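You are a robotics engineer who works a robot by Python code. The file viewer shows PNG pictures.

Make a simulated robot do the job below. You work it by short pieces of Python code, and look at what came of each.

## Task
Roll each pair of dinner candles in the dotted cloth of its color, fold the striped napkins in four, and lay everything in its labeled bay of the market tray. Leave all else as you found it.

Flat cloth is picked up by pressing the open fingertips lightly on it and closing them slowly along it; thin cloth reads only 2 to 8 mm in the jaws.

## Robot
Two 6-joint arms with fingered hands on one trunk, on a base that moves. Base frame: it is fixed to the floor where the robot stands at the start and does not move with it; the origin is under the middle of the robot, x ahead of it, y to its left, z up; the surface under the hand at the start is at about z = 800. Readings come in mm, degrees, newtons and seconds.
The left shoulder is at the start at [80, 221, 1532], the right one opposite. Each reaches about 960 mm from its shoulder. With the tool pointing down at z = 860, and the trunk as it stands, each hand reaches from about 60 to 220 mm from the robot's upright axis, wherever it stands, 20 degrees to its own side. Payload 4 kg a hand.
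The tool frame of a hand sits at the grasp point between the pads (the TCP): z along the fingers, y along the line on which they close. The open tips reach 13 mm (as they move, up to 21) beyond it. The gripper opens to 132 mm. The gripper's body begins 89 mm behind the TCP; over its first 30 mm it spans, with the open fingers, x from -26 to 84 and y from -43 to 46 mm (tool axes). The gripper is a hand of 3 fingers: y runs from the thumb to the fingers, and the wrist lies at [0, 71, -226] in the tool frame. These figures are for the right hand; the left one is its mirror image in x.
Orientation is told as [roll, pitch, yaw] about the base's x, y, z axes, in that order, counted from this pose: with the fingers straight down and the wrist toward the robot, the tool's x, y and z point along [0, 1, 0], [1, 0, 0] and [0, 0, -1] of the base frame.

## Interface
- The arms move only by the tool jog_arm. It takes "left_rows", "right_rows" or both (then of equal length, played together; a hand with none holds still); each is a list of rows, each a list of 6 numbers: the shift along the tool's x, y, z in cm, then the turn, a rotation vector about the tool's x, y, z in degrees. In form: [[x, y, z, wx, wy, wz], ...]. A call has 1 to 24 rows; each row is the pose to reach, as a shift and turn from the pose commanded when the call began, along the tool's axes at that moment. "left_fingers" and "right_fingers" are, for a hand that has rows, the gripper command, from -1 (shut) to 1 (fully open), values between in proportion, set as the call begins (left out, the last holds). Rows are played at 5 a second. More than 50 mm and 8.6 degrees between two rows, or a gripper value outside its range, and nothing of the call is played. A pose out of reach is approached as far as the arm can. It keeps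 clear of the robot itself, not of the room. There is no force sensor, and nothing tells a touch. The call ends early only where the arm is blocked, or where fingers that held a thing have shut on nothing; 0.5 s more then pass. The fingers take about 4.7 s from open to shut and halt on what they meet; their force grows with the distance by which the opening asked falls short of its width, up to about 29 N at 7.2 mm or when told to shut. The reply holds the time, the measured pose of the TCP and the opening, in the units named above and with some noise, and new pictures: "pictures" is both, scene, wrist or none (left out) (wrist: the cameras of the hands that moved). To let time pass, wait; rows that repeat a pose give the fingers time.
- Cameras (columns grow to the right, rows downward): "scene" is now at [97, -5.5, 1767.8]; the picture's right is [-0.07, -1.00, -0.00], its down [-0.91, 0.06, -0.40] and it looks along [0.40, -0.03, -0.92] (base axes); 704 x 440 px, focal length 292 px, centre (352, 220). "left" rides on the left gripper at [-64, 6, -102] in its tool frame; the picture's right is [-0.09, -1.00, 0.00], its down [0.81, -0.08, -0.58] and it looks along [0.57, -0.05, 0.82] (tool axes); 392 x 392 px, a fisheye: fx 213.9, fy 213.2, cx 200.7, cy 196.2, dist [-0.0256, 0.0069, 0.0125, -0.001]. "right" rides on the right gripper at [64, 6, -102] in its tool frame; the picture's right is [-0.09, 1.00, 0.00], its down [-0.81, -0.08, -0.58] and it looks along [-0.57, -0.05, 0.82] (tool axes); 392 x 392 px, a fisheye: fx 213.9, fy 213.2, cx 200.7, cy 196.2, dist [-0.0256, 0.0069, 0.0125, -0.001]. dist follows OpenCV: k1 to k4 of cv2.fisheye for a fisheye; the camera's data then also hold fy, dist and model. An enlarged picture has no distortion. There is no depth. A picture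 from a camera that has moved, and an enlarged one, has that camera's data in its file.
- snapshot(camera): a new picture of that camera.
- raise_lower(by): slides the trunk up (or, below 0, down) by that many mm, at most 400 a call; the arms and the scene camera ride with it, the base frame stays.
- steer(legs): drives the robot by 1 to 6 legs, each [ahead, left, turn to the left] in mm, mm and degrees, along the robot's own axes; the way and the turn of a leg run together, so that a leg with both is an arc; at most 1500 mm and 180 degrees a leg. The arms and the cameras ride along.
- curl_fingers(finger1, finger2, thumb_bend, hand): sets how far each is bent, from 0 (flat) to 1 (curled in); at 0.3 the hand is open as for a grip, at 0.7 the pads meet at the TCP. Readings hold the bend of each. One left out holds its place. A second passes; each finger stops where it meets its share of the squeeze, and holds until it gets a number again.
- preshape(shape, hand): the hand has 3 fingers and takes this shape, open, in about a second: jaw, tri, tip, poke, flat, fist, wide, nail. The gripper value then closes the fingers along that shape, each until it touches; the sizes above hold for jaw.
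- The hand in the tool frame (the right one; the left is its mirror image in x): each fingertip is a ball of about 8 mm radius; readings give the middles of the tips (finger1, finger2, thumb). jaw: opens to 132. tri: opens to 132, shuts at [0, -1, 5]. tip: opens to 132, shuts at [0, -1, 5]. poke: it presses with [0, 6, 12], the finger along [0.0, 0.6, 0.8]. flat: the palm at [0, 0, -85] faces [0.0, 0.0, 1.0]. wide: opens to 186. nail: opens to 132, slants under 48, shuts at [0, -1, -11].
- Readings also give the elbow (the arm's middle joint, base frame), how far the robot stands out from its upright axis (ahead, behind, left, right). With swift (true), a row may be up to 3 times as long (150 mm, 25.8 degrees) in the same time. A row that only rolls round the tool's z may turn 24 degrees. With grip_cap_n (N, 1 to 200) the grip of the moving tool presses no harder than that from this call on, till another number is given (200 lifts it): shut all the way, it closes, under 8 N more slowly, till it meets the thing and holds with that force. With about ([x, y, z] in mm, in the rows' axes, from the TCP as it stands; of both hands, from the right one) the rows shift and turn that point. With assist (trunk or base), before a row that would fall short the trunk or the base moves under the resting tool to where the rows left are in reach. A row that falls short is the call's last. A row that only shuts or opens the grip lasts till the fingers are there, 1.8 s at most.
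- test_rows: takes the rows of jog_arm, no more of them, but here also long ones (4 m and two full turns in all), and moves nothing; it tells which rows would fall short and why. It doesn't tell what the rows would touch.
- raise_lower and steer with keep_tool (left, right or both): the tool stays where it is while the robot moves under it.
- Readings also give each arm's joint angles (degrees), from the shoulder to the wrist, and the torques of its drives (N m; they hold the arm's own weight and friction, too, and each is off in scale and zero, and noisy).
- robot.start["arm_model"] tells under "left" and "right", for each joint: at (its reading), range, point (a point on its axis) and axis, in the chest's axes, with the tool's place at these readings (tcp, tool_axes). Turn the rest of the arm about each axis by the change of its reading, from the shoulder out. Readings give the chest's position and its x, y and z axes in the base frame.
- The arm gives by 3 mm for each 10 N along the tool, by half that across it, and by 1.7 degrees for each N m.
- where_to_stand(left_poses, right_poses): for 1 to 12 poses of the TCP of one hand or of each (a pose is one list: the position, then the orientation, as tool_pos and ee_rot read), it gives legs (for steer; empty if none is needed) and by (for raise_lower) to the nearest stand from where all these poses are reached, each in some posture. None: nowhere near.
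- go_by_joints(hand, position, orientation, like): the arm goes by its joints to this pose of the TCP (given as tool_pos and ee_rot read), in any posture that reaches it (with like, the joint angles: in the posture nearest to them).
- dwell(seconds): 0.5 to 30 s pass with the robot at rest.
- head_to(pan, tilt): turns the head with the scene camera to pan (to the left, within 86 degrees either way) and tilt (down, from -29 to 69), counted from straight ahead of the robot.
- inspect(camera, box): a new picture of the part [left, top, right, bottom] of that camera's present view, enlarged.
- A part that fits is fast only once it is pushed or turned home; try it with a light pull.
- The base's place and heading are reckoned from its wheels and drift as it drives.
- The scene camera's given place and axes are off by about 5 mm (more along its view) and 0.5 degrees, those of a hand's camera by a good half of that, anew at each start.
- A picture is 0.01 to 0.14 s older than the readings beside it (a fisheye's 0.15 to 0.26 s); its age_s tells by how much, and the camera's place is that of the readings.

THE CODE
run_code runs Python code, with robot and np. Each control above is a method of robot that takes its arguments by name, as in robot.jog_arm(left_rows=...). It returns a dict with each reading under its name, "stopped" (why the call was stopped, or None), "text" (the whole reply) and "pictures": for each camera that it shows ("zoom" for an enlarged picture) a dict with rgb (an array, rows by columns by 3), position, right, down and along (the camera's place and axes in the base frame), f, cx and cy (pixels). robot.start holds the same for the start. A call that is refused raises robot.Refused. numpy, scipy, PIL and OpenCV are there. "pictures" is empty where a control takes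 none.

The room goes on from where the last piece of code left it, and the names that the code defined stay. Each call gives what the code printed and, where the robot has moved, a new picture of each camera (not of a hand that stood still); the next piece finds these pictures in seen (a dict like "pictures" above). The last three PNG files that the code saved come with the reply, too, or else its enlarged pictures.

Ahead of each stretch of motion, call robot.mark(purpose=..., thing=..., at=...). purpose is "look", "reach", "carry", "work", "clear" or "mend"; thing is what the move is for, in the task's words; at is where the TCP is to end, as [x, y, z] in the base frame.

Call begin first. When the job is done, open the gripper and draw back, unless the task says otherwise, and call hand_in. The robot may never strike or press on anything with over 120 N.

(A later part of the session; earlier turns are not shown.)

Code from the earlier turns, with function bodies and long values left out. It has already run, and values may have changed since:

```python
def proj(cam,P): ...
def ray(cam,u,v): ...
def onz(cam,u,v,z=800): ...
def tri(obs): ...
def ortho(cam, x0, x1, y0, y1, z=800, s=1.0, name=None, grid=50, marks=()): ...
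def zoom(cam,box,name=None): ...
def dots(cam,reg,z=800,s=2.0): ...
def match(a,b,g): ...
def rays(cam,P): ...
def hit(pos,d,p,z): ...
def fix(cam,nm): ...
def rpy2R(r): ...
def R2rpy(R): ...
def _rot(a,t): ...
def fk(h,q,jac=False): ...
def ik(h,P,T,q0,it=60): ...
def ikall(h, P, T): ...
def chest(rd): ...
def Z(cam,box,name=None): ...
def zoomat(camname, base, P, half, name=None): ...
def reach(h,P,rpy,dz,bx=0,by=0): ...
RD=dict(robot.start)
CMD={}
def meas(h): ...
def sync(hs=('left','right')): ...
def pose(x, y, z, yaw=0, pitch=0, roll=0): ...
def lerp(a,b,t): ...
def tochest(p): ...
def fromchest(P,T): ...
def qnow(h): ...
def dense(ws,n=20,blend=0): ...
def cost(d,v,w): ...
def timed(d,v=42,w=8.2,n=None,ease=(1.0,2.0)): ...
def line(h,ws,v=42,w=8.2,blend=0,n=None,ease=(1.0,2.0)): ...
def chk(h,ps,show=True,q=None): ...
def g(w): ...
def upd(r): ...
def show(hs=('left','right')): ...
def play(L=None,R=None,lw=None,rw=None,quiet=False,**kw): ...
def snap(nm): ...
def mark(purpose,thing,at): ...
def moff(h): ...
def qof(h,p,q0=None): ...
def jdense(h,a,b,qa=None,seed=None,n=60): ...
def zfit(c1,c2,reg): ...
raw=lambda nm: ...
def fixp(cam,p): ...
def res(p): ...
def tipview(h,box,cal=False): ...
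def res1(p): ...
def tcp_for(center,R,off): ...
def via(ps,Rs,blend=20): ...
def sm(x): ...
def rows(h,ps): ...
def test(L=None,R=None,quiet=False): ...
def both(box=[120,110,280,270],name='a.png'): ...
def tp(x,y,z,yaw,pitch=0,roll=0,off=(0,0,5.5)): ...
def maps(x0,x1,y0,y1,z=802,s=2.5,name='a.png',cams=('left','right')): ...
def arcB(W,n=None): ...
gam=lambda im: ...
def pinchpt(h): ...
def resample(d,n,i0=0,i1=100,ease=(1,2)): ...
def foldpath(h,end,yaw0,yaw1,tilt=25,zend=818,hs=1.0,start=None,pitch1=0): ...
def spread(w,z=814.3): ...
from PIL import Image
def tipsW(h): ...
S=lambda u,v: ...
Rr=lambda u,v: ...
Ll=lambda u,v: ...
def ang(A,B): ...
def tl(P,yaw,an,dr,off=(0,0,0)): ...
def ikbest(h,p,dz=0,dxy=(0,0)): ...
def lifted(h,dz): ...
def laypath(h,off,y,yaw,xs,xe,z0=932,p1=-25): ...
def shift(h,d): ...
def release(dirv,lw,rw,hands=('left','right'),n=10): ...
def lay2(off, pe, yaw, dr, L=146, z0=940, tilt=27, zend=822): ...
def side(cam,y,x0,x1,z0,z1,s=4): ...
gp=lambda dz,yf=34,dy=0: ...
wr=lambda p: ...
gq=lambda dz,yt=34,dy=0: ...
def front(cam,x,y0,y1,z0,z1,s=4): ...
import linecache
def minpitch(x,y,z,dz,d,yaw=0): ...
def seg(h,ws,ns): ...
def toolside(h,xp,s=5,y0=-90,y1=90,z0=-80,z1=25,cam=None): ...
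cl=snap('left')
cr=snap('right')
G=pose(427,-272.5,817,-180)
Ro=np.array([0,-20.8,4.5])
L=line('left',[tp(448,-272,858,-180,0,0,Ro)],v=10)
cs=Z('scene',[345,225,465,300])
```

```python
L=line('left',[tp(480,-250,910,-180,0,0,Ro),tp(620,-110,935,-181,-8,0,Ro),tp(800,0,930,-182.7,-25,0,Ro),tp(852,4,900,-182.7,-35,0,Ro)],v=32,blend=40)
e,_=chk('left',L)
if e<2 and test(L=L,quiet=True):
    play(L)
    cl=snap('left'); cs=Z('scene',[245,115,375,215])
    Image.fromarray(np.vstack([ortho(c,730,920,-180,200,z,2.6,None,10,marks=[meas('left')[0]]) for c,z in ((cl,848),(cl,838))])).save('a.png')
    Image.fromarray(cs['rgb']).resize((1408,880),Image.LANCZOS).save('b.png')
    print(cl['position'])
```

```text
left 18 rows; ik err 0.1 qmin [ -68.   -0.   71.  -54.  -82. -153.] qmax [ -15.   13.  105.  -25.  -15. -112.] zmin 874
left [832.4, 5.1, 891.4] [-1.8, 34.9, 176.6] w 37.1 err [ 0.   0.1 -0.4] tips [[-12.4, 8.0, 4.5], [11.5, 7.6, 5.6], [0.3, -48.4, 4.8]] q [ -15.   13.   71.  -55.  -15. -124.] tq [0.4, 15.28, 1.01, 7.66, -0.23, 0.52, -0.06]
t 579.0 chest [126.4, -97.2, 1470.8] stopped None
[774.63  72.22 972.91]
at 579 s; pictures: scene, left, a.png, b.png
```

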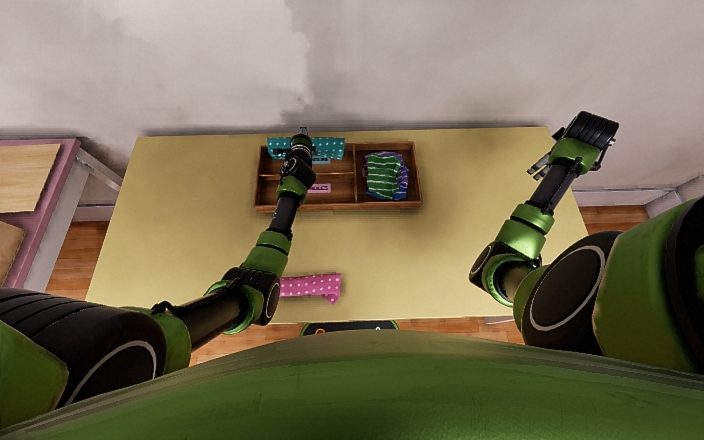

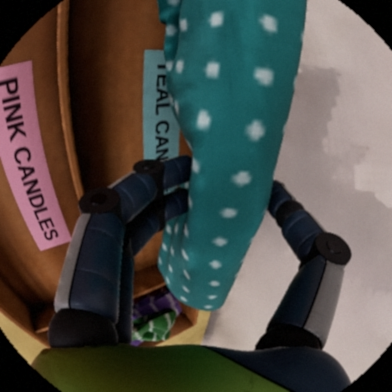

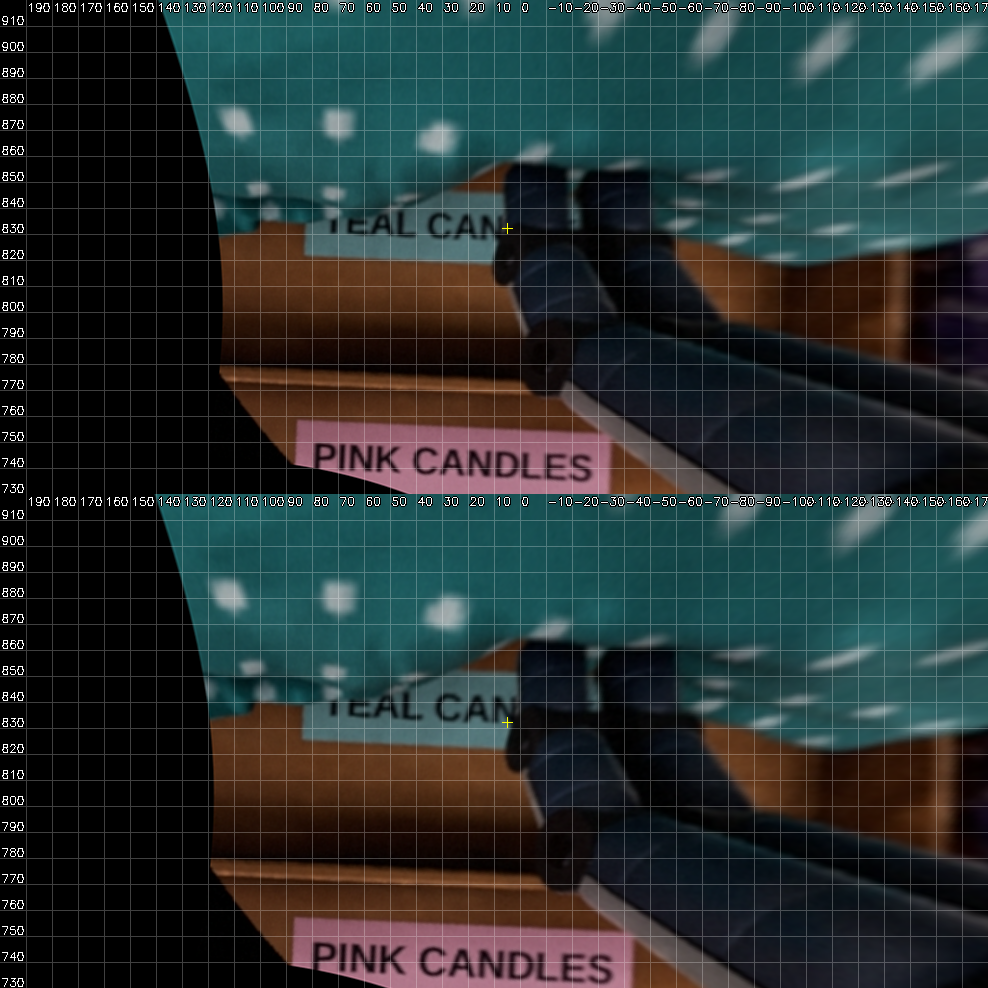

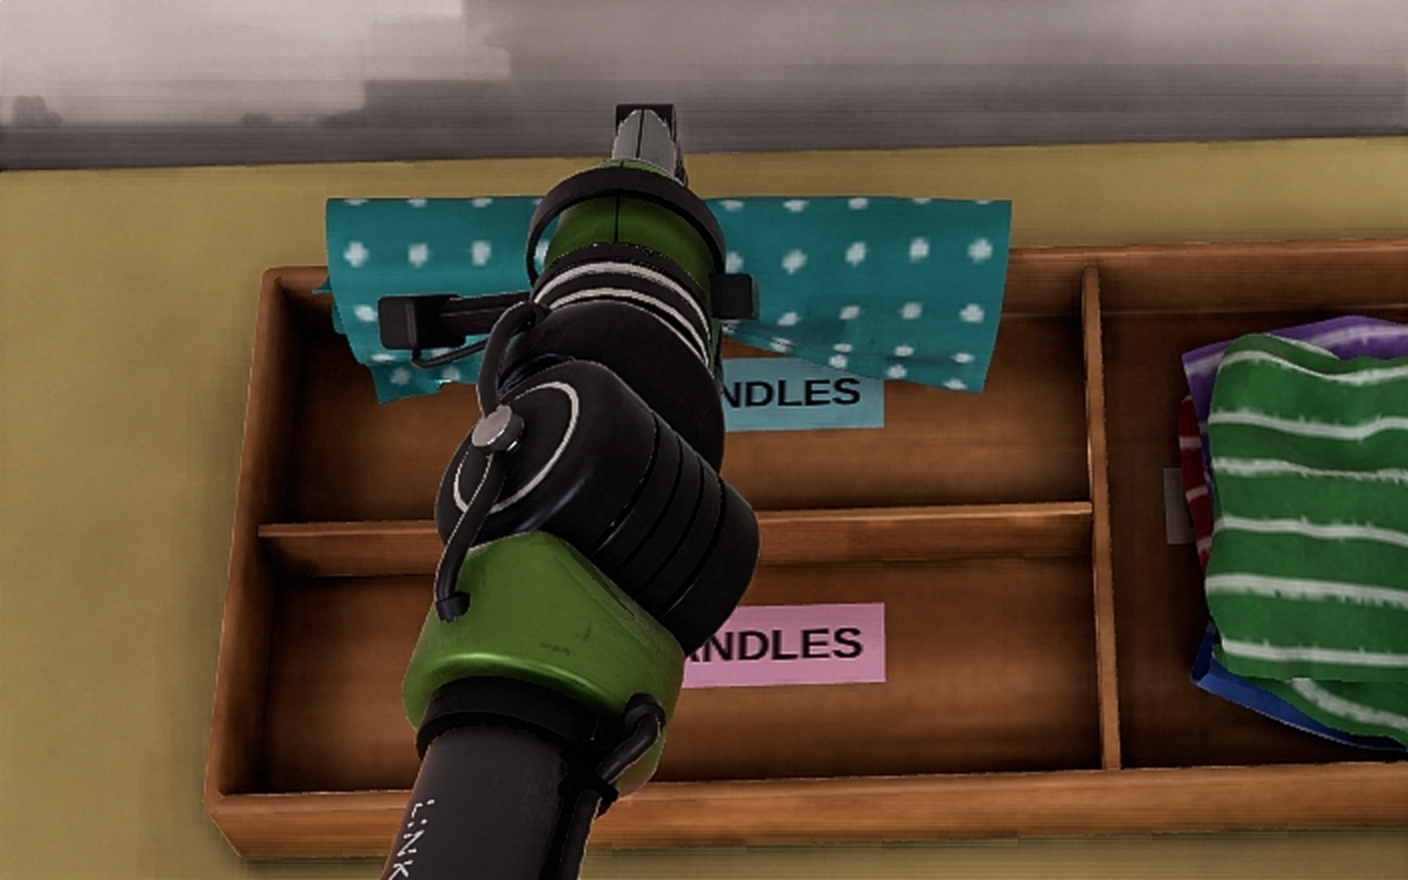

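```python
k=704/1408
for u,v,z in ((328,199,912),(1011,201,912),(385,400,862),(983,391,862)): print(onz(cs,u*k,v*k,z).round(1))
def handpts(fo=0):
    P=[]
    for (a,ra),(b,rb) in ((((-48.4,4.8),8),((-59,-50),9.5)),(((8+fo,5),8),((23+fo*.8,-16),9.5)),(((23+fo*.8,-16),9.5),((36+fo*.6,-44),10)),(((-31,4.5),13),((-10.5,4.5),13))):
        for t in np.linspace(0,1,12): P.append((*(np.array(a)*(1-t)+np.array(b)*t),ra*(1-t)+rb*t))
    return np.array(P)
def clear(x,z,pt,walls,fo=0):
    P,R_=tp(x,0,z,-180,pt,0,Ro); H=handpts(fo); W=P+np.c_[np.zeros(len(H)),H[:,:2]]@R_.T
    out=[]
    for x0,x1,top in walls:
        dx=np.maximum(0,np.maximum(x0-W[:,0],W[:,0]-x1)); dz=np.maximum(0,W[:,2]-top); out.append((np.hypot(dx,dz)-H[:,2]).min())
    return np.array(out+[(W[:,2]-H[:,2]).min()-808]).round(1)
wallsT=[(769,773.5,838),(884,892,848)]
for z,pt in ((880,-40),(865,-42),(855,-42),(845,-40),(838,-35),(832,-25),(827,-14),(823,-5),(822,0)):
    ok=[x for x in range(800,890) if clear(x,z,pt,wallsT)[:2].min()>=4]
    print(z,pt,(ok[0],ok[-1]) if ok else None,'floor',clear(836,z,pt,wallsT)[2])
print(clear(835,822,0,wallsT),clear(835,822,0,wallsT,12))
```

```text
[876.3 129.8 912. ]
[ 855.3 -129.3  912. ]
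[818.7 118.8 862. ]
[ 804.9 -113.9  862. ]
880 -40 (800, 889) floor 45.1
865 -42 (824, 877) floor 29.4
855 -42 (849, 866) floor 19.4
845 -40 None floor 10.1
838 -35 None floor 5.1
832 -25 None floor 3.4
827 -14 (840, 845) floor 3.5
823 -5 (834, 841) floor 1.1
822 0 (830, 838) floor 1.0
[8.4 7.2 1. ] [-0.2  7.2  1. ]
at 579 s; pictures: none, as the robot has not moved
```

```python
Wp=[(860,872,-34),(858,856,-33),(852,843,-26),(845,833,-16),(839.5,826,-7),(836.5,822.5,0)]
print([clear(*w,wallsT).tolist() for w in Wp])
L=line('left',[tp(x,9,z,-180.6,p,0,Ro) for x,z,p in Wp],v=12,w=5,blend=3)
e,Q=chk('left',L); print(Q[:,3].round())
if e<2 and test(L=L,quiet=True):
    play(L)
    cs=Z('scene',[245,115,375,215]); Image.fromarray(cs['rgb']).resize((1408,880),Image.LANCZOS).save('b.png')
    c=snap('left'); Image.fromarray(c['rgb']).resize((1000,1000),Image.LANCZOS).save('c.png')
```

```text
[[32.9, 20.3, 39.5], [19.1, 9.1, 23.9], [12.5, 1.8, 13.9], [9.9, 4.4, 8.6], [9.0, 7.2, 3.7], [10.0, 5.9, 1.5]]
left 12 rows; ik err 0.2 qmin [ -15.   13.   45.  -75.  -38. -162.] qmax [ -12.   32.   69.  -12.  -14. -102.] zmin 827
[-57. -64. -71. -75. -60. -43. -31. -24. -18. -15. -13. -12.]
left [815.5, 9.4, 826.7] [0.1, -0.2, 179.5] w 37.2 err [-0.2  0.2 -0.3] tips [[-12.4, 8.0, 4.5], [11.5, 7.6, 5.6], [0.3, -48.4, 4.8]] q [ -12.   31.   45.  -12.  -38. -162.] tq [-0.33, 20.37, 0.78, 7.09, -0.32, 0.49, 0.1]
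t 582.2 chest [127.0, -97.2, 1470.8] stopped None
at 582 s; pictures: scene, left, b.png, c.png
```

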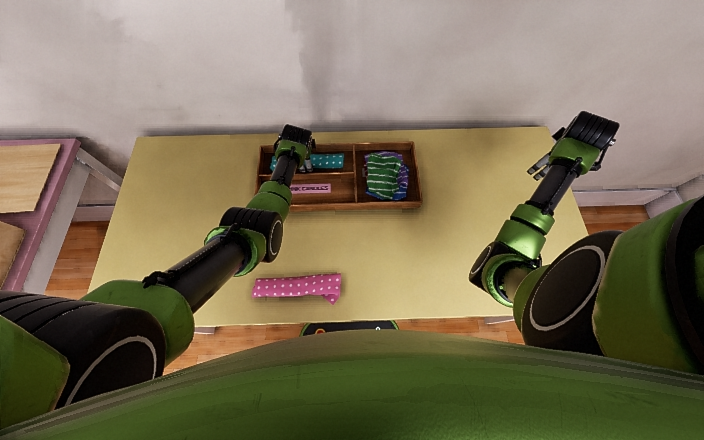

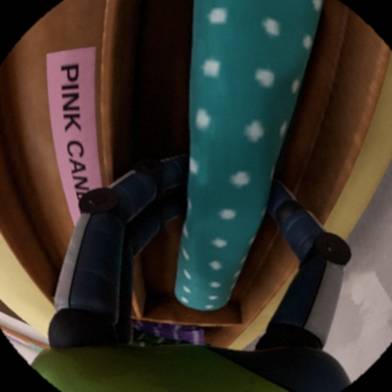

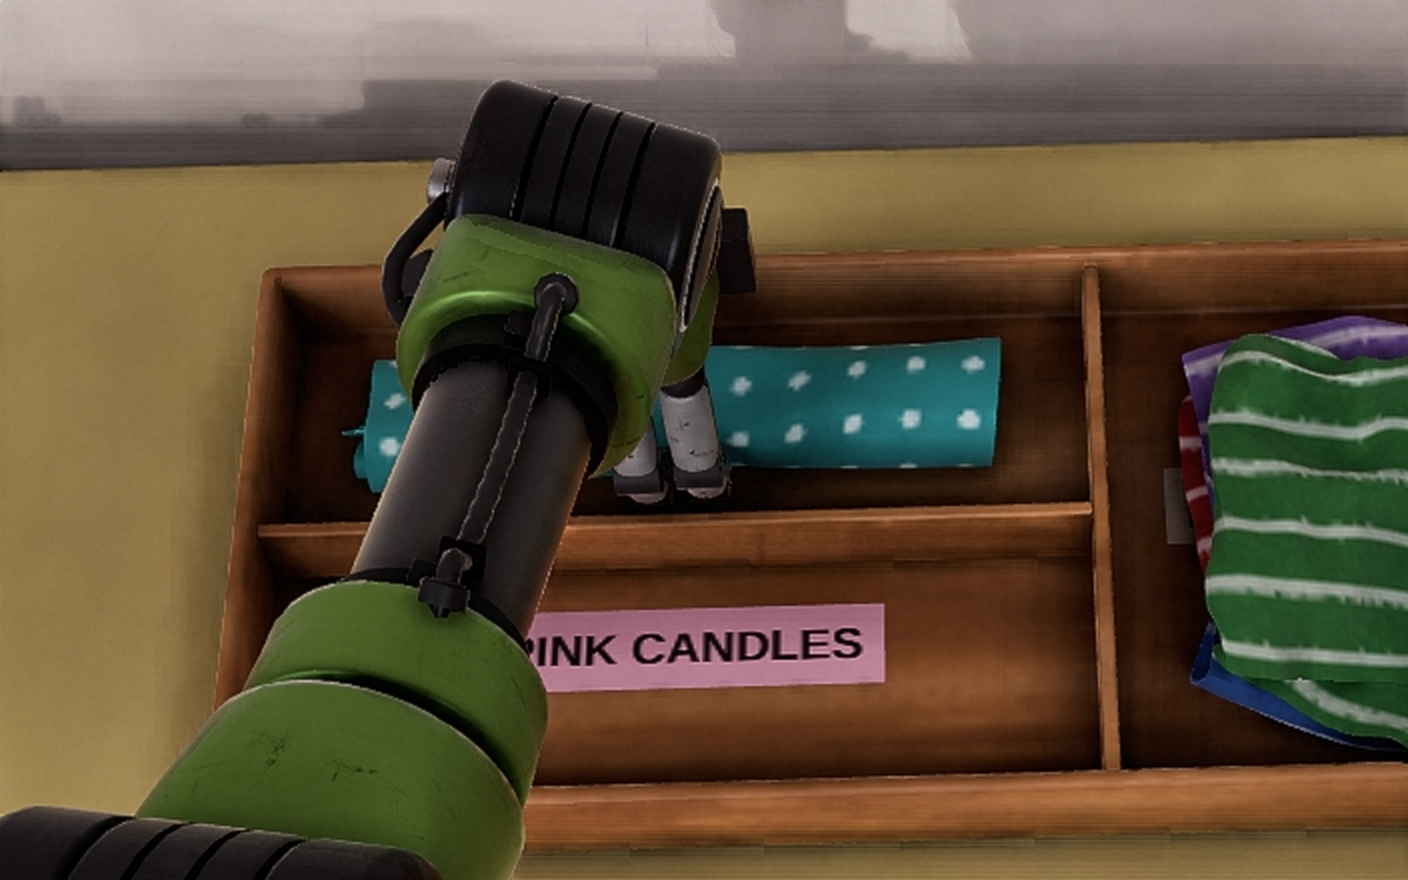

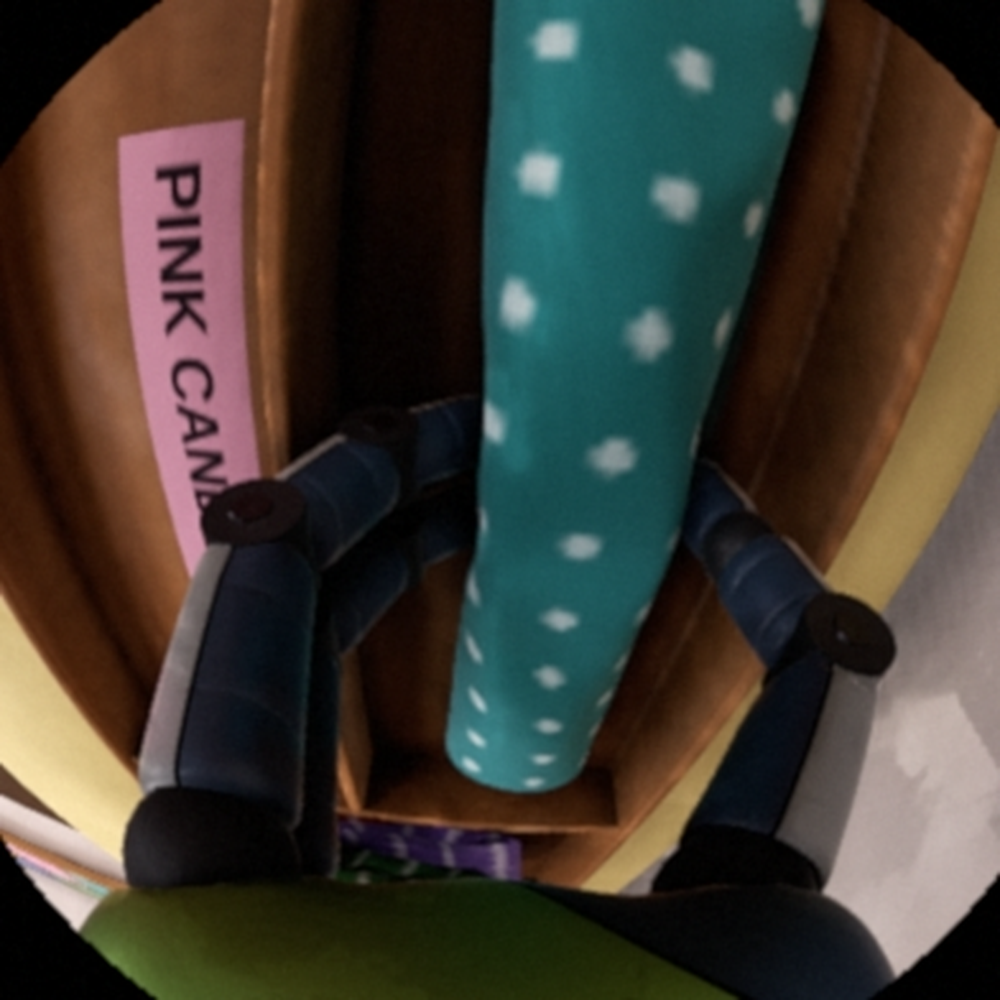

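```python
mark('clear','teal candle roll',(815,9,885))
print(RD['left_bend'])
r=robot.curl_fingers(finger1=0.632,finger2=0.632,thumb_bend=0.452,hand='left'); upd(r); show(('left',)); print(RD['left_bend'])
L=line('left',[shift('left',[0,0,55])],v=13)
play(L)
cs=Z('scene',[245,115,375,215]); Image.fromarray(cs['rgb']).resize((1408,880),Image.LANCZOS).save('b.png')
cp=Z('scene',[240,255,360,320]); ortho(cp,310,450,-110,220,820,4,'a.png',10)
```

```text
[0.7, 0.7, 0.48]
left [817.5, 9.0, 827.1] [0.1, 0.0, 179.4] w 54.0 err [ 1.8 -0.2  0.1] tips [[-12.4, 17.3, 3.9], [12.3, 18.4, 4.2], [-0.1, -50.8, 4.5]] q [ -12.   32.   45.  -12.  -38. -162.] tq [0.53, 16.29, 0.79, 4.84, 0.09, -0.16, 0.11]
t 583.6 chest [127.8, -97.3, 1470.8] stopped None
[0.65, 0.64, 0.45]
left [816.0, 9.9, 881.4] [0.1, -0.1, 179.5] w 56.2 err [ 0.3  0.7 -0.6] tips [[-11.4, 19.9, 5.5], [11.9, 19.1, 5.2], [-0.1, -50.8, 4.5]] q [ -12.   28.   60.   -9.  -49. -165.] tq [0.06, 19.05, 1.65, 6.96, -0.03, 0.59, -0.1]
t 585.3 chest [126.9, -97.3, 1470.8] stopped None
at 585 s; pictures: scene, left, b.png, a.png
```

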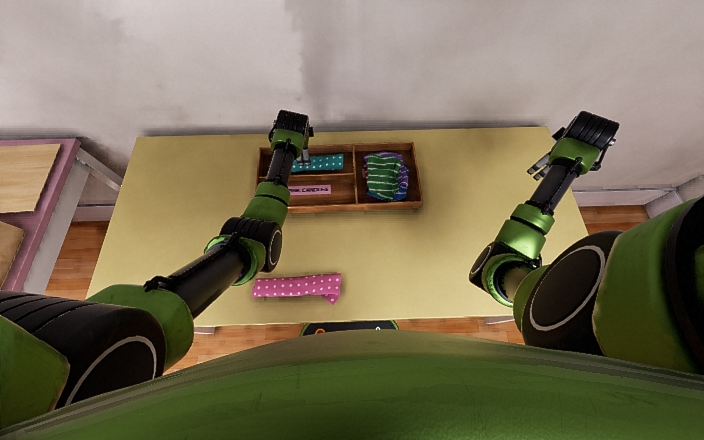

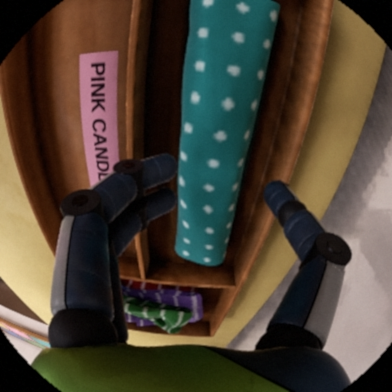

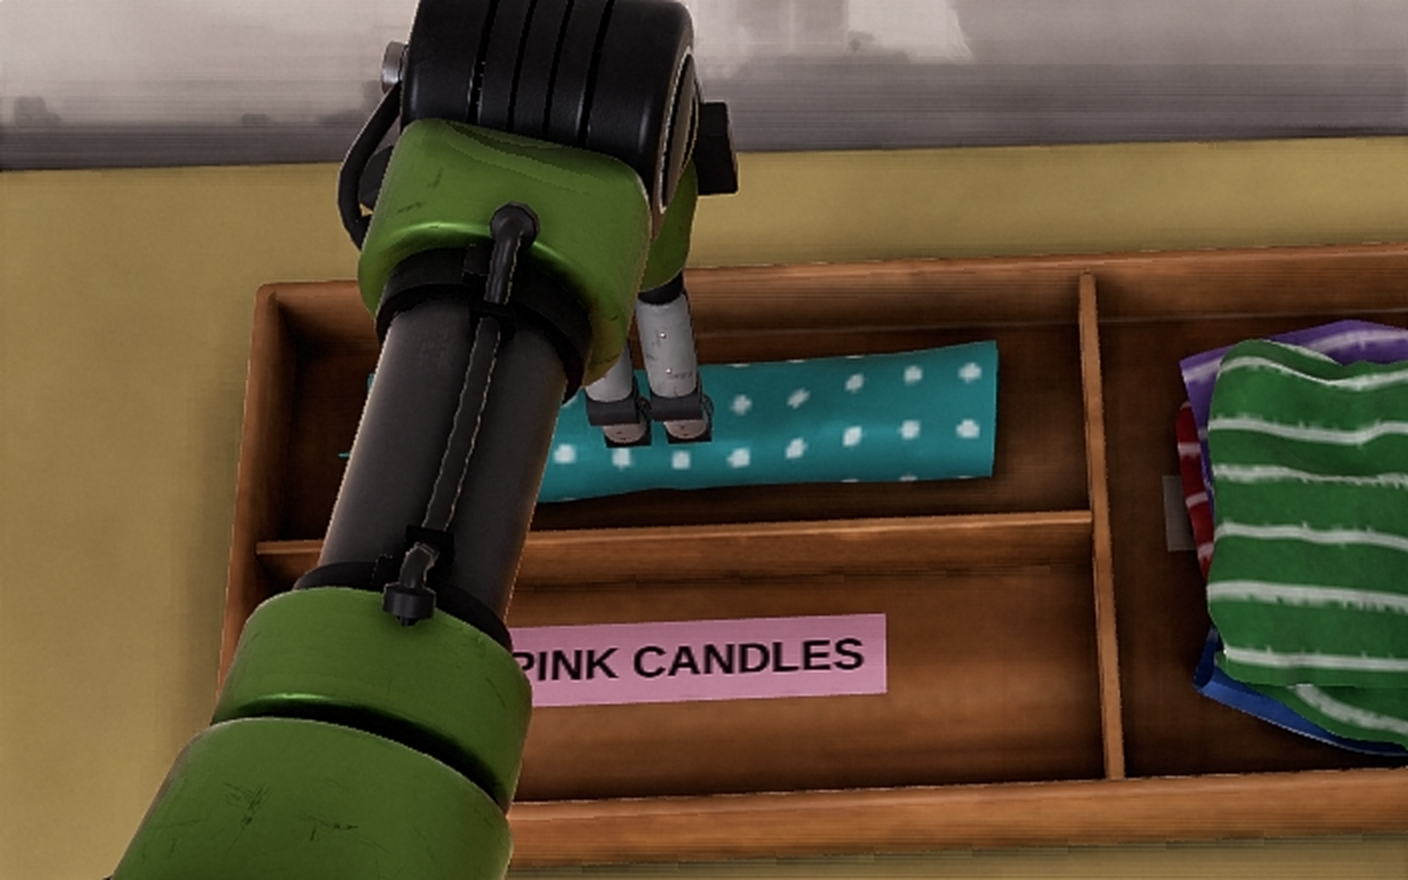

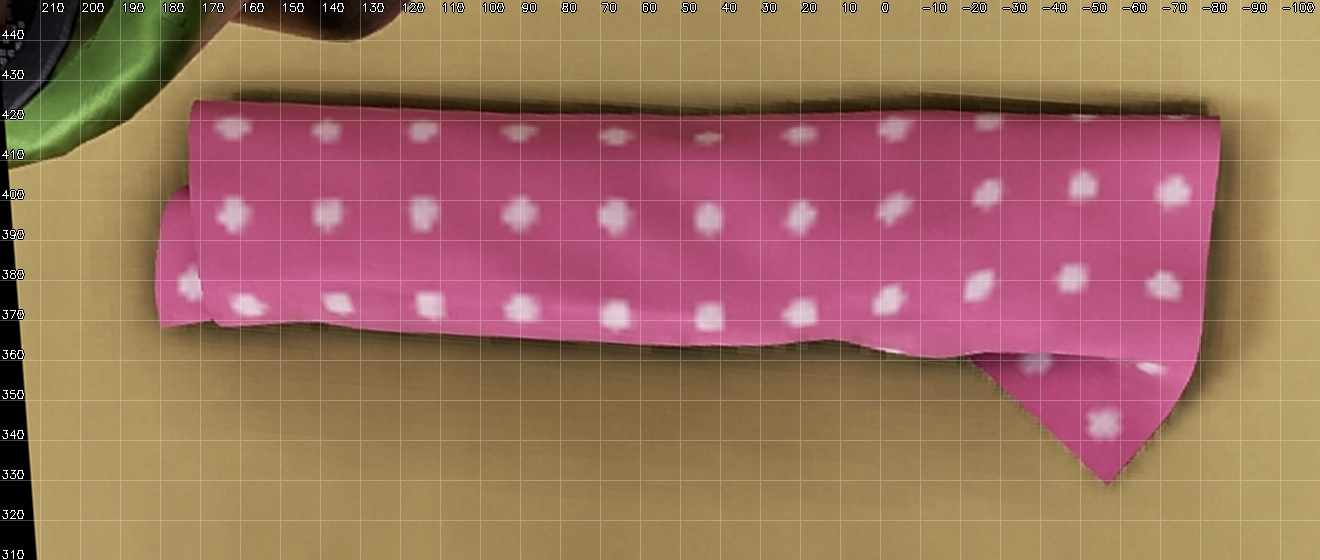

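```python
mark('reach','pink candle roll',(385,48,817))
G=pose(385,48,817,-181.5)
L=line('left',[pose(760,14,915,-180.5),pose(440,44,900,-181.5),pose(385,48,862,-181.5)],v=42,blend=35)
e,_=chk('left',L+[G])
if e<2 and test(L=L+[G],quiet=True):
    play(L,lw=80)
    cl=snap('left'); ortho(cl,320,460,-110,200,818,4,'a.png',10,marks=[meas('left')[0]])
    cs=Z('scene',[245,130,375,215]); ortho(cs,620,920,-180,220,848,3,'b.png',10)
```

```text
left 14 rows; ik err 0.3 qmin [ -34.  -39.   67.  -28.  -65. -166.] qmax [ -12.   25.  126.   -9.  -47. -134.] zmin 817
left [384.8, 48.9, 862.6] [0.0, 0.1, 178.5] w 78.8 err [-0.2  0.9  0.6] tips [[-12.2, 47.1, 5.1], [12.3, 48.1, 4.7], [0.0, -48.5, 4.2]] q [ -34.  -39.  124.  -26.  -53. -138.] tq [0.92, -2.85, 1.34, 6.32, -0.3, 0.32, 0.01]
t 588.5 chest [124.4, -96.7, 1470.8] stopped None
at 588 s; pictures: scene, left, a.png, b.png
```

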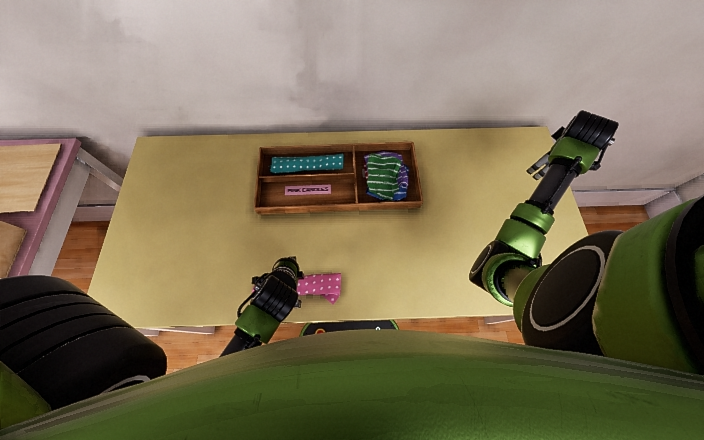

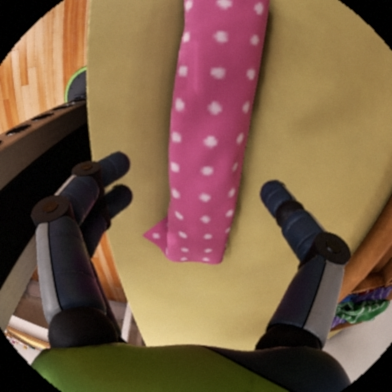

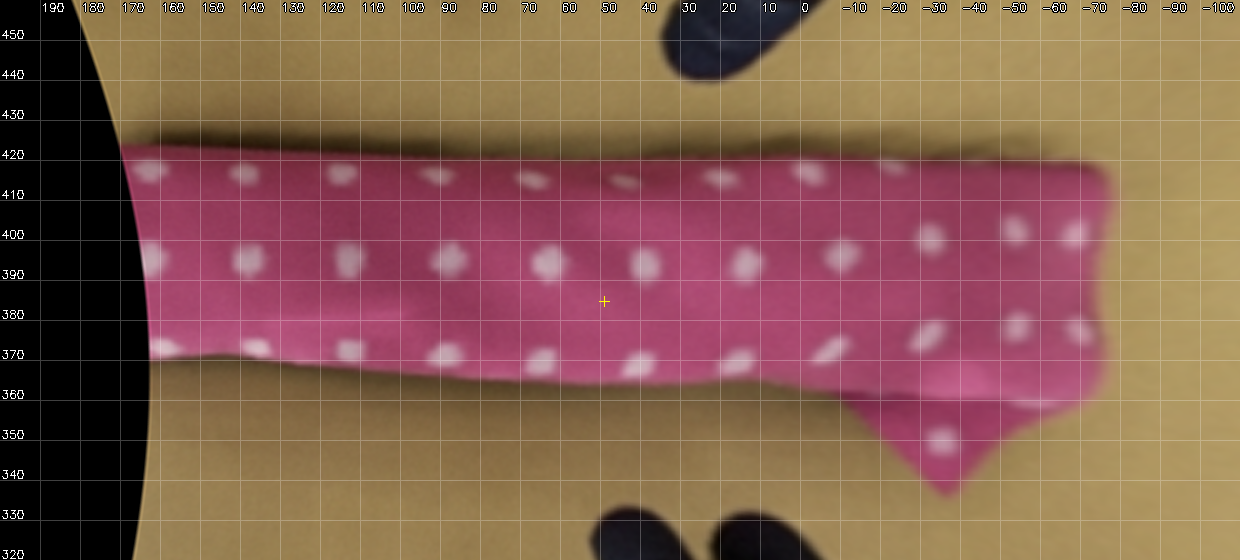

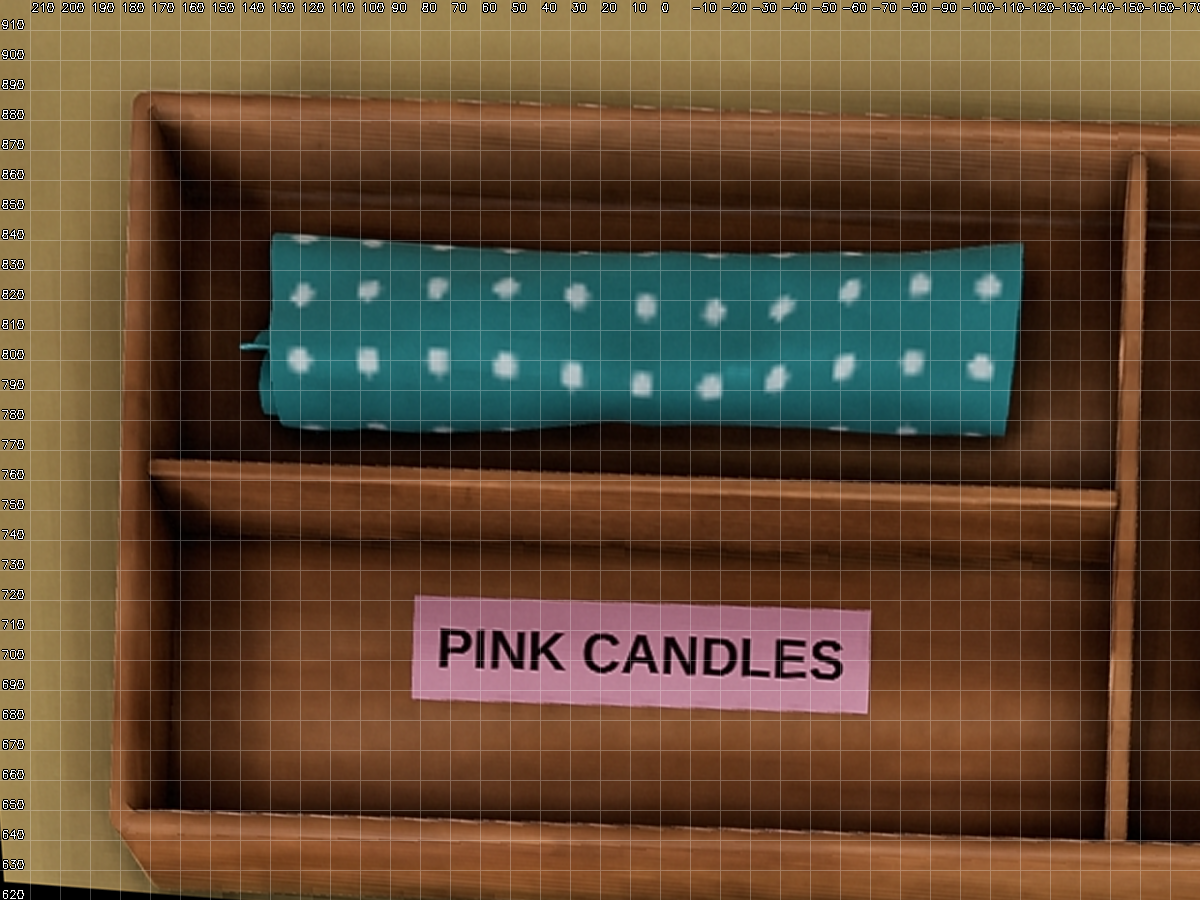

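```python
G=pose(384,48,817,-181.5)
play(line('left',[G],v=22),quiet=True)
play(L=[G]*2,lw=0,grip_cap_n=10)
t=np.array(RD['left_fingertips']); Ro=np.array([0,(t[:2,1].mean()+t[2,1])/2,4.5]); C_=G[0]+G[1]@Ro; print(Ro,C_)
if RD['left_gripper_width']>28:
    mark('carry','pink candle roll into the PINK CANDLES bay',(693,12,828))
    play(line('left',[tp(C_[0]+3,C_[1],858,-181.5,0,0,Ro)],v=10))
    cs=Z('scene',[235,235,365,320]); Image.fromarray(cs['rgb']).resize((1408,880),Image.LANCZOS).save('b.png')
```

```text
left [383.8, 48.4, 816.9] [0.0, 0.1, 178.5] w 39.6 err [-0.2  0.4 -0.1] tips [[-13.0, 24.8, 6.2], [12.3, 24.6, 5.5], [0.3, -31.4, 4.2]] q [ -34.  -37.  115.  -29.  -47. -133.] tq [0.67, -2.59, 1.22, 6.64, -0.32, 0.55, 0.0]
t 592.8 chest [124.4, -96.6, 1470.8] stopped None
[ 0.   -3.35  4.5 ] [387.35  47.91 812.5 ]
left [386.4, 49.0, 862.7] [0.0, 0.1, 178.5] w 39.6 err [-0.6  1.   0.2] tips [[-13.0, 24.8, 6.2], [12.4, 26.2, 5.7], [0.3, -31.4, 4.2]] q [ -34.  -39.  124.  -25.  -53. -138.] tq [-0.12, -2.43, 1.29, 6.58, -0.33, 0.46, -0.01]
t 594.7 chest [124.4, -96.5, 1470.8] stopped None
at 595 s; pictures: scene, left, b.png
```

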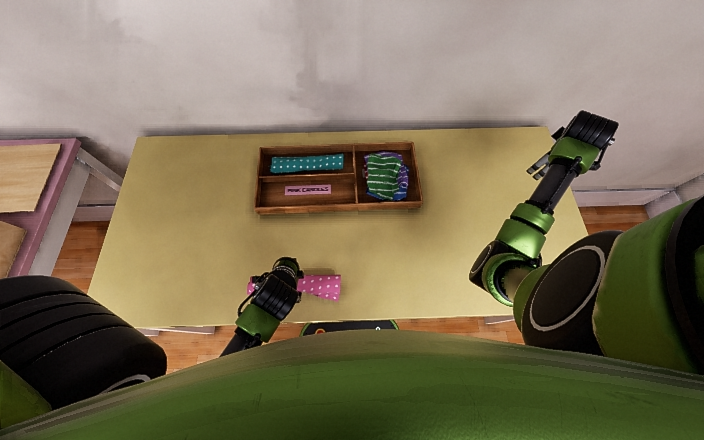

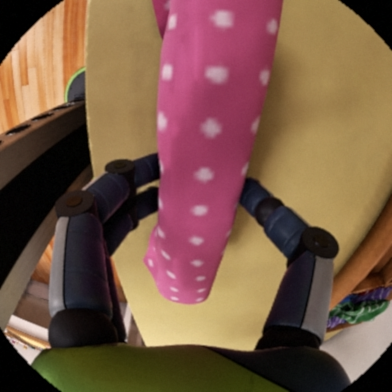

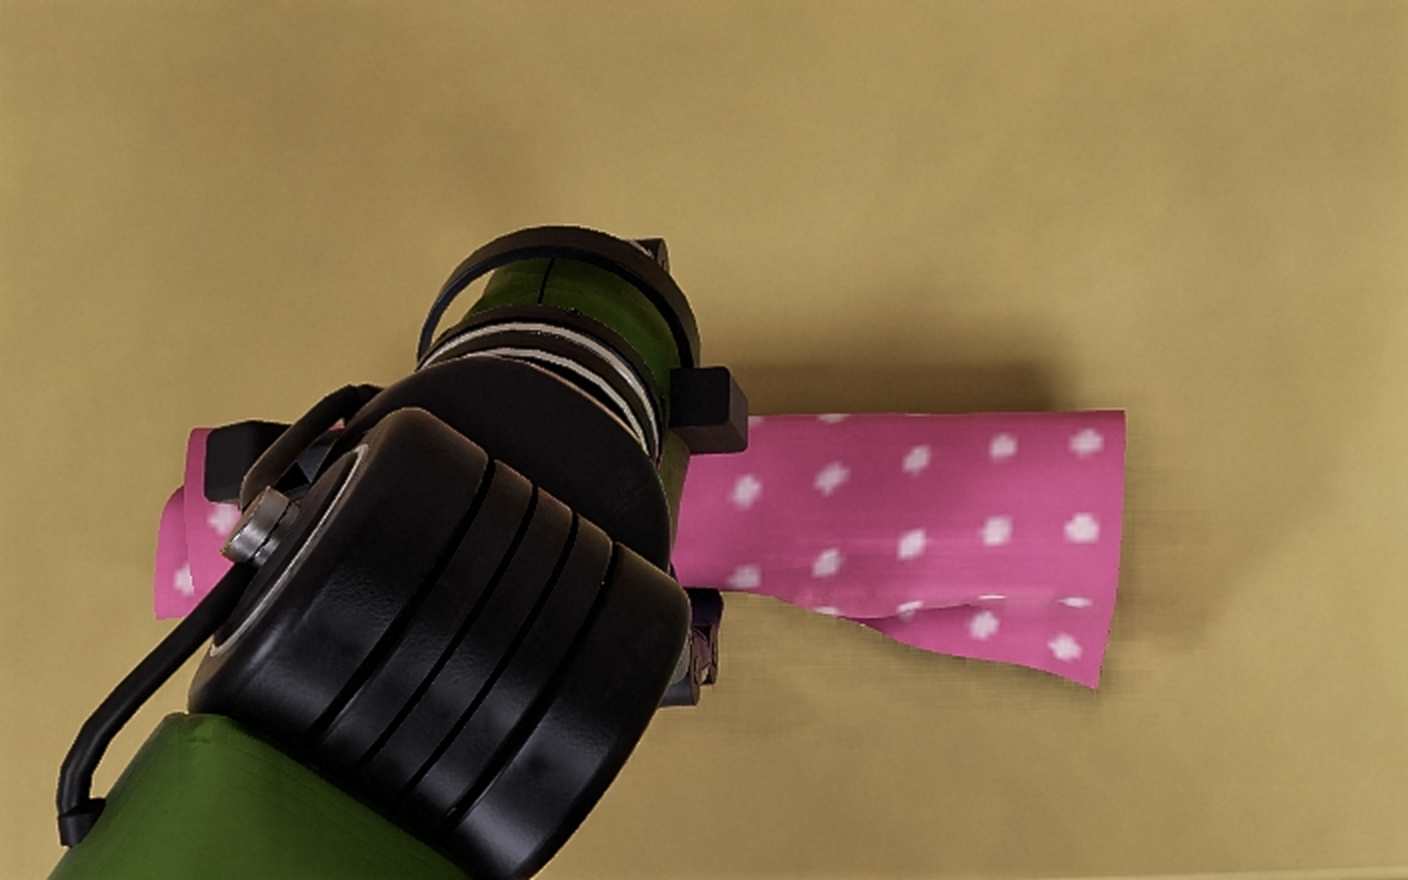

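```python
L=line('left',[tp(430,46,915,-181.5,0,0,Ro),tp(600,25,940,-181.5,-12,0,Ro),tp(700,13,932,-181.5,-26,0,Ro),tp(745,11,905,-181.5,-33,0,Ro)],v=32,blend=40)
e,Q=chk('left',L)
if e<2 and test(L=L,quiet=True):
    play(L)
    cl=snap('left'); cs=Z('scene',[245,125,375,225])
    ortho(cl,610,800,-160,200,848,3.2,'a.png',10,marks=[meas('left')[0]])
    Image.fromarray(cs['rgb']).resize((1408,880),Image.LANCZOS).save('b.png'); print(cl['position'])
def handpts(fo=0):
    P=[]
    for (a,ra),(b,rb) in ((((-31.4-fo,4.2),8),((-44-fo*.7,-19),10)),(((-44-fo*.7,-19),10),((-55-fo*.5,-46),10)),(((25.5+fo,6),8),((43+fo*.8,-17),9.5)),(((43+fo*.8,-17),9.5),((50+fo*.6,-46),10)),(((-13.5,4.5),13),((7,4.5),13))):
        for t in np.linspace(0,1,12): P.append((*(np.array(a)*(1-t)+np.array(b)*t),ra*(1-t)+rb*t))
    return np.array(P)
wallsP=[(637,645,848),(764,769,841)]
for z,pt in ((880,-34),(865,-34),(855,-33),(845,-28),(838,-22),(832,-15),(827,-8),(823,0),(824,8)):
    ok=[x for x in range(660,800) if clear(x,z,pt,wallsP)[:2].min()>=4]
    print(z,pt,(ok[0],ok[-1]) if ok else None,'floor',clear(700,z,pt,wallsP)[2])
for z,pt in ((823,0),(824,6),(825,0)): print(z,pt,[(x,clear(x,z,pt,wallsP,5)[:2].tolist()) for x in (706,708,710,712)])
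```

```text
left 14 rows; ik err 0.0 qmin [ -32.  -37.   92.  -42.  -61. -159.] qmax [ -18.   -1.  129.  -17.  -24. -136.] zmin 874
left [739.5, 11.2, 906.8] [-0.9, 33.0, 178.4] w 39.8 err [-0.2  0.1 -0.2] tips [[-13.0, 24.8, 6.2], [12.4, 26.2, 5.7], [0.3, -31.4, 4.2]] q [ -18.   -2.   92.  -43.  -24. -135.] tq [0.17, 9.89, 1.94, 7.22, -0.21, 1.0, -0.25]
t 598.3 chest [125.7, -97.1, 1470.8] stopped None
[683.29  78.2  989.57]
880 -34 (660, 799) floor 46.6
865 -34 (706, 777) floor 31.6
855 -33 (716, 754) floor 22.0
845 -28 (720, 740) floor 14.1
838 -22 (719, 729) floor 9.8
832 -15 (715, 723) floor 7.1
827 -8 (711, 718) floor 4.6
823 0 (707, 710) floor 2.0
824 8 (701, 704) floor 1.6
823 0 [(706, [0.1, 4.9]), (708, [2.1, 3.1]), (710, [4.1, 1.3]), (712, [6.0, -0.4])]
824 6 [(706, [3.9, 1.2]), (708, [5.9, -0.6]), (710, [7.9, -2.3]), (712, [9.9, -4.1])]
825 0 [(706, [0.6, 5.8]), (708, [2.6, 4.0]), (710, [4.5, 2.3]), (712, [6.4, 0.6])]
at 598 s; pictures: scene, left, a.png, b.png
```

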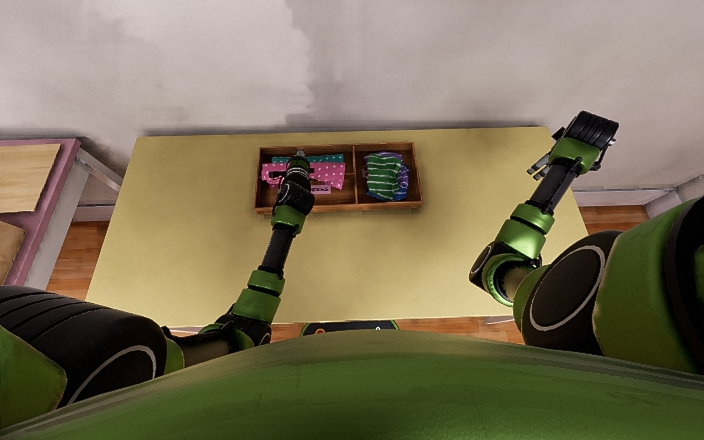

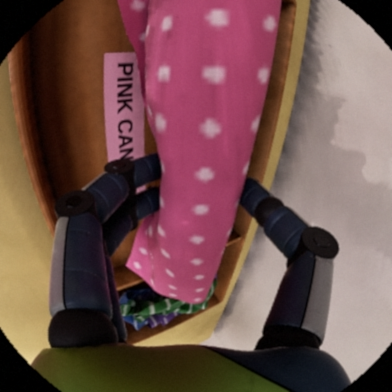

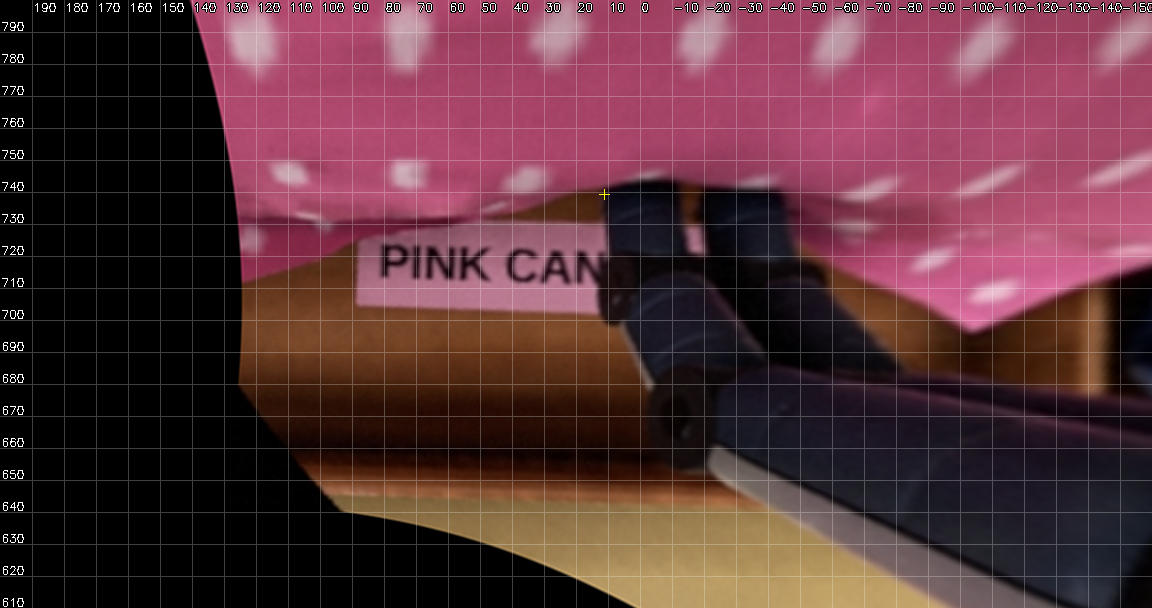

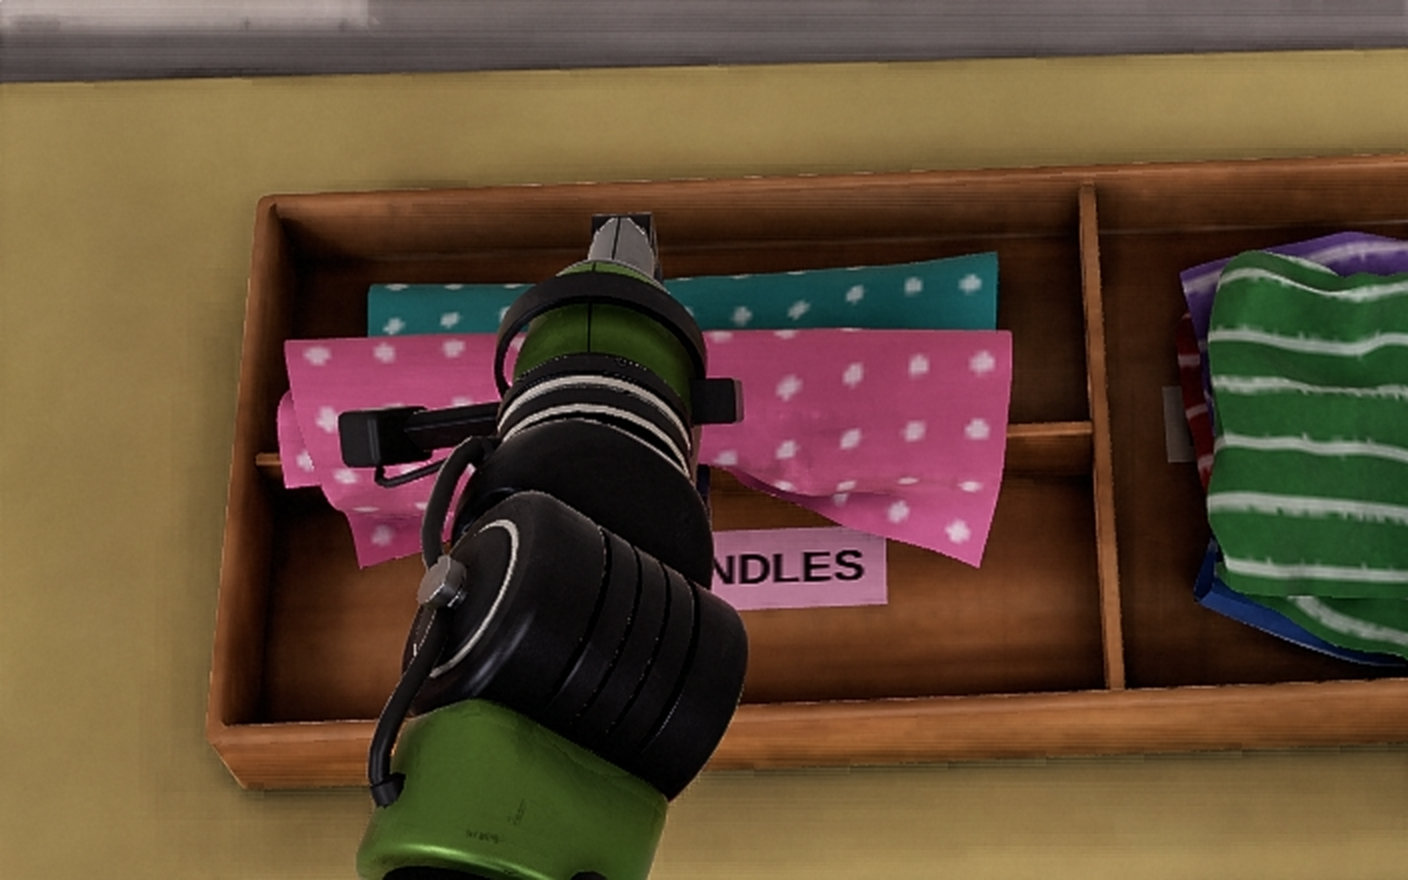

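```python
k=704/1408
A_=onz(cs,286*k,340*k,918); B_=onz(cs,1011*k,331*k,918); C_=onz(cs,278*k,420*k,900); print(A_.round(1),B_.round(1),C_.round(1))
axis=np.degrees(np.arctan2(-(A_[0]-B_[0]),A_[1]-B_[1])); yc=(max(A_[1],C_[1])+B_[1])/2; print('axis',axis,'centre y',yc)
yaw=-181.5+(-2.0-axis); y=11+(13-yc); print(yaw,y)
wallsP=[(641,648,844),(764,769,839)]
Wp=[(776,893,-33),(778,875,-34),(762,863,-34),(743,852,-31),(728,841,-24),(719,832,-14),(713,827,-6),(710.5,824,0)]
print([clear(*w,wallsP).tolist() for w in Wp], clear(710.5,824,0,wallsP,5))
L=line('left',[tp(x,y,z,yaw,p,0,Ro) for x,z,p in Wp],v=13,w=5,blend=3)
e,Q=chk('left',L); print(Q[:,3].round())
if e<2 and abs(axis+2)<5 and abs(y-11)<15 and test(L=L,quiet=True):
    play(L)
    cs=Z('scene',[245,125,375,225]); Image.fromarray(cs['rgb']).resize((1408,880),Image.LANCZOS).save('b.png')
    c=snap('left'); Image.fromarray(c['rgb']).resize((1000,1000),Image.LANCZOS).save('c.png')
```

```text
[768.6 139.5 918. ] [ 752.2 -122.5  918. ] [746.7 146.4 900. ]
axis -3.57957118676882 centre y 11.98308776057803
-179.92042881323118 12.01691223942197
[[73.6, 30.7, 60.0], [61.8, 12.7, 41.6], [41.8, 8.1, 29.6], [23.3, 9.0, 19.9], [11.8, 9.2, 11.9], [7.7, 8.9, 7.6], [6.0, 8.7, 4.9], [6.5, 5.4, 3.0]] [2.7 2.4 3. ]
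left 15 rows; ik err 0.3 qmin [ -17.   -1.   77.  -61.  -49. -160.] qmax [ -15.   11.   90.  -12.  -19. -115.] zmin 828
[-43. -44. -46. -53. -58. -61. -57. -50. -38. -30. -24. -19. -15. -13. -12.]
left [707.5, 12.7, 828.2] [0.1, -0.1, -179.9] w 39.6 err [ 0.3  0.7 -0.3] tips [[-13.0, 24.8, 6.2], [12.4, 26.2, 5.7], [0.3, -31.4, 4.2]] q [ -14.   10.   77.  -12.  -49. -160.] tq [0.97, 13.69, 0.51, 7.15, -0.04, 0.61, -0.05]
t 601.8 chest [126.5, -97.2, 1470.8] stopped None
at 602 s; pictures: scene, left, b.png, c.png
```

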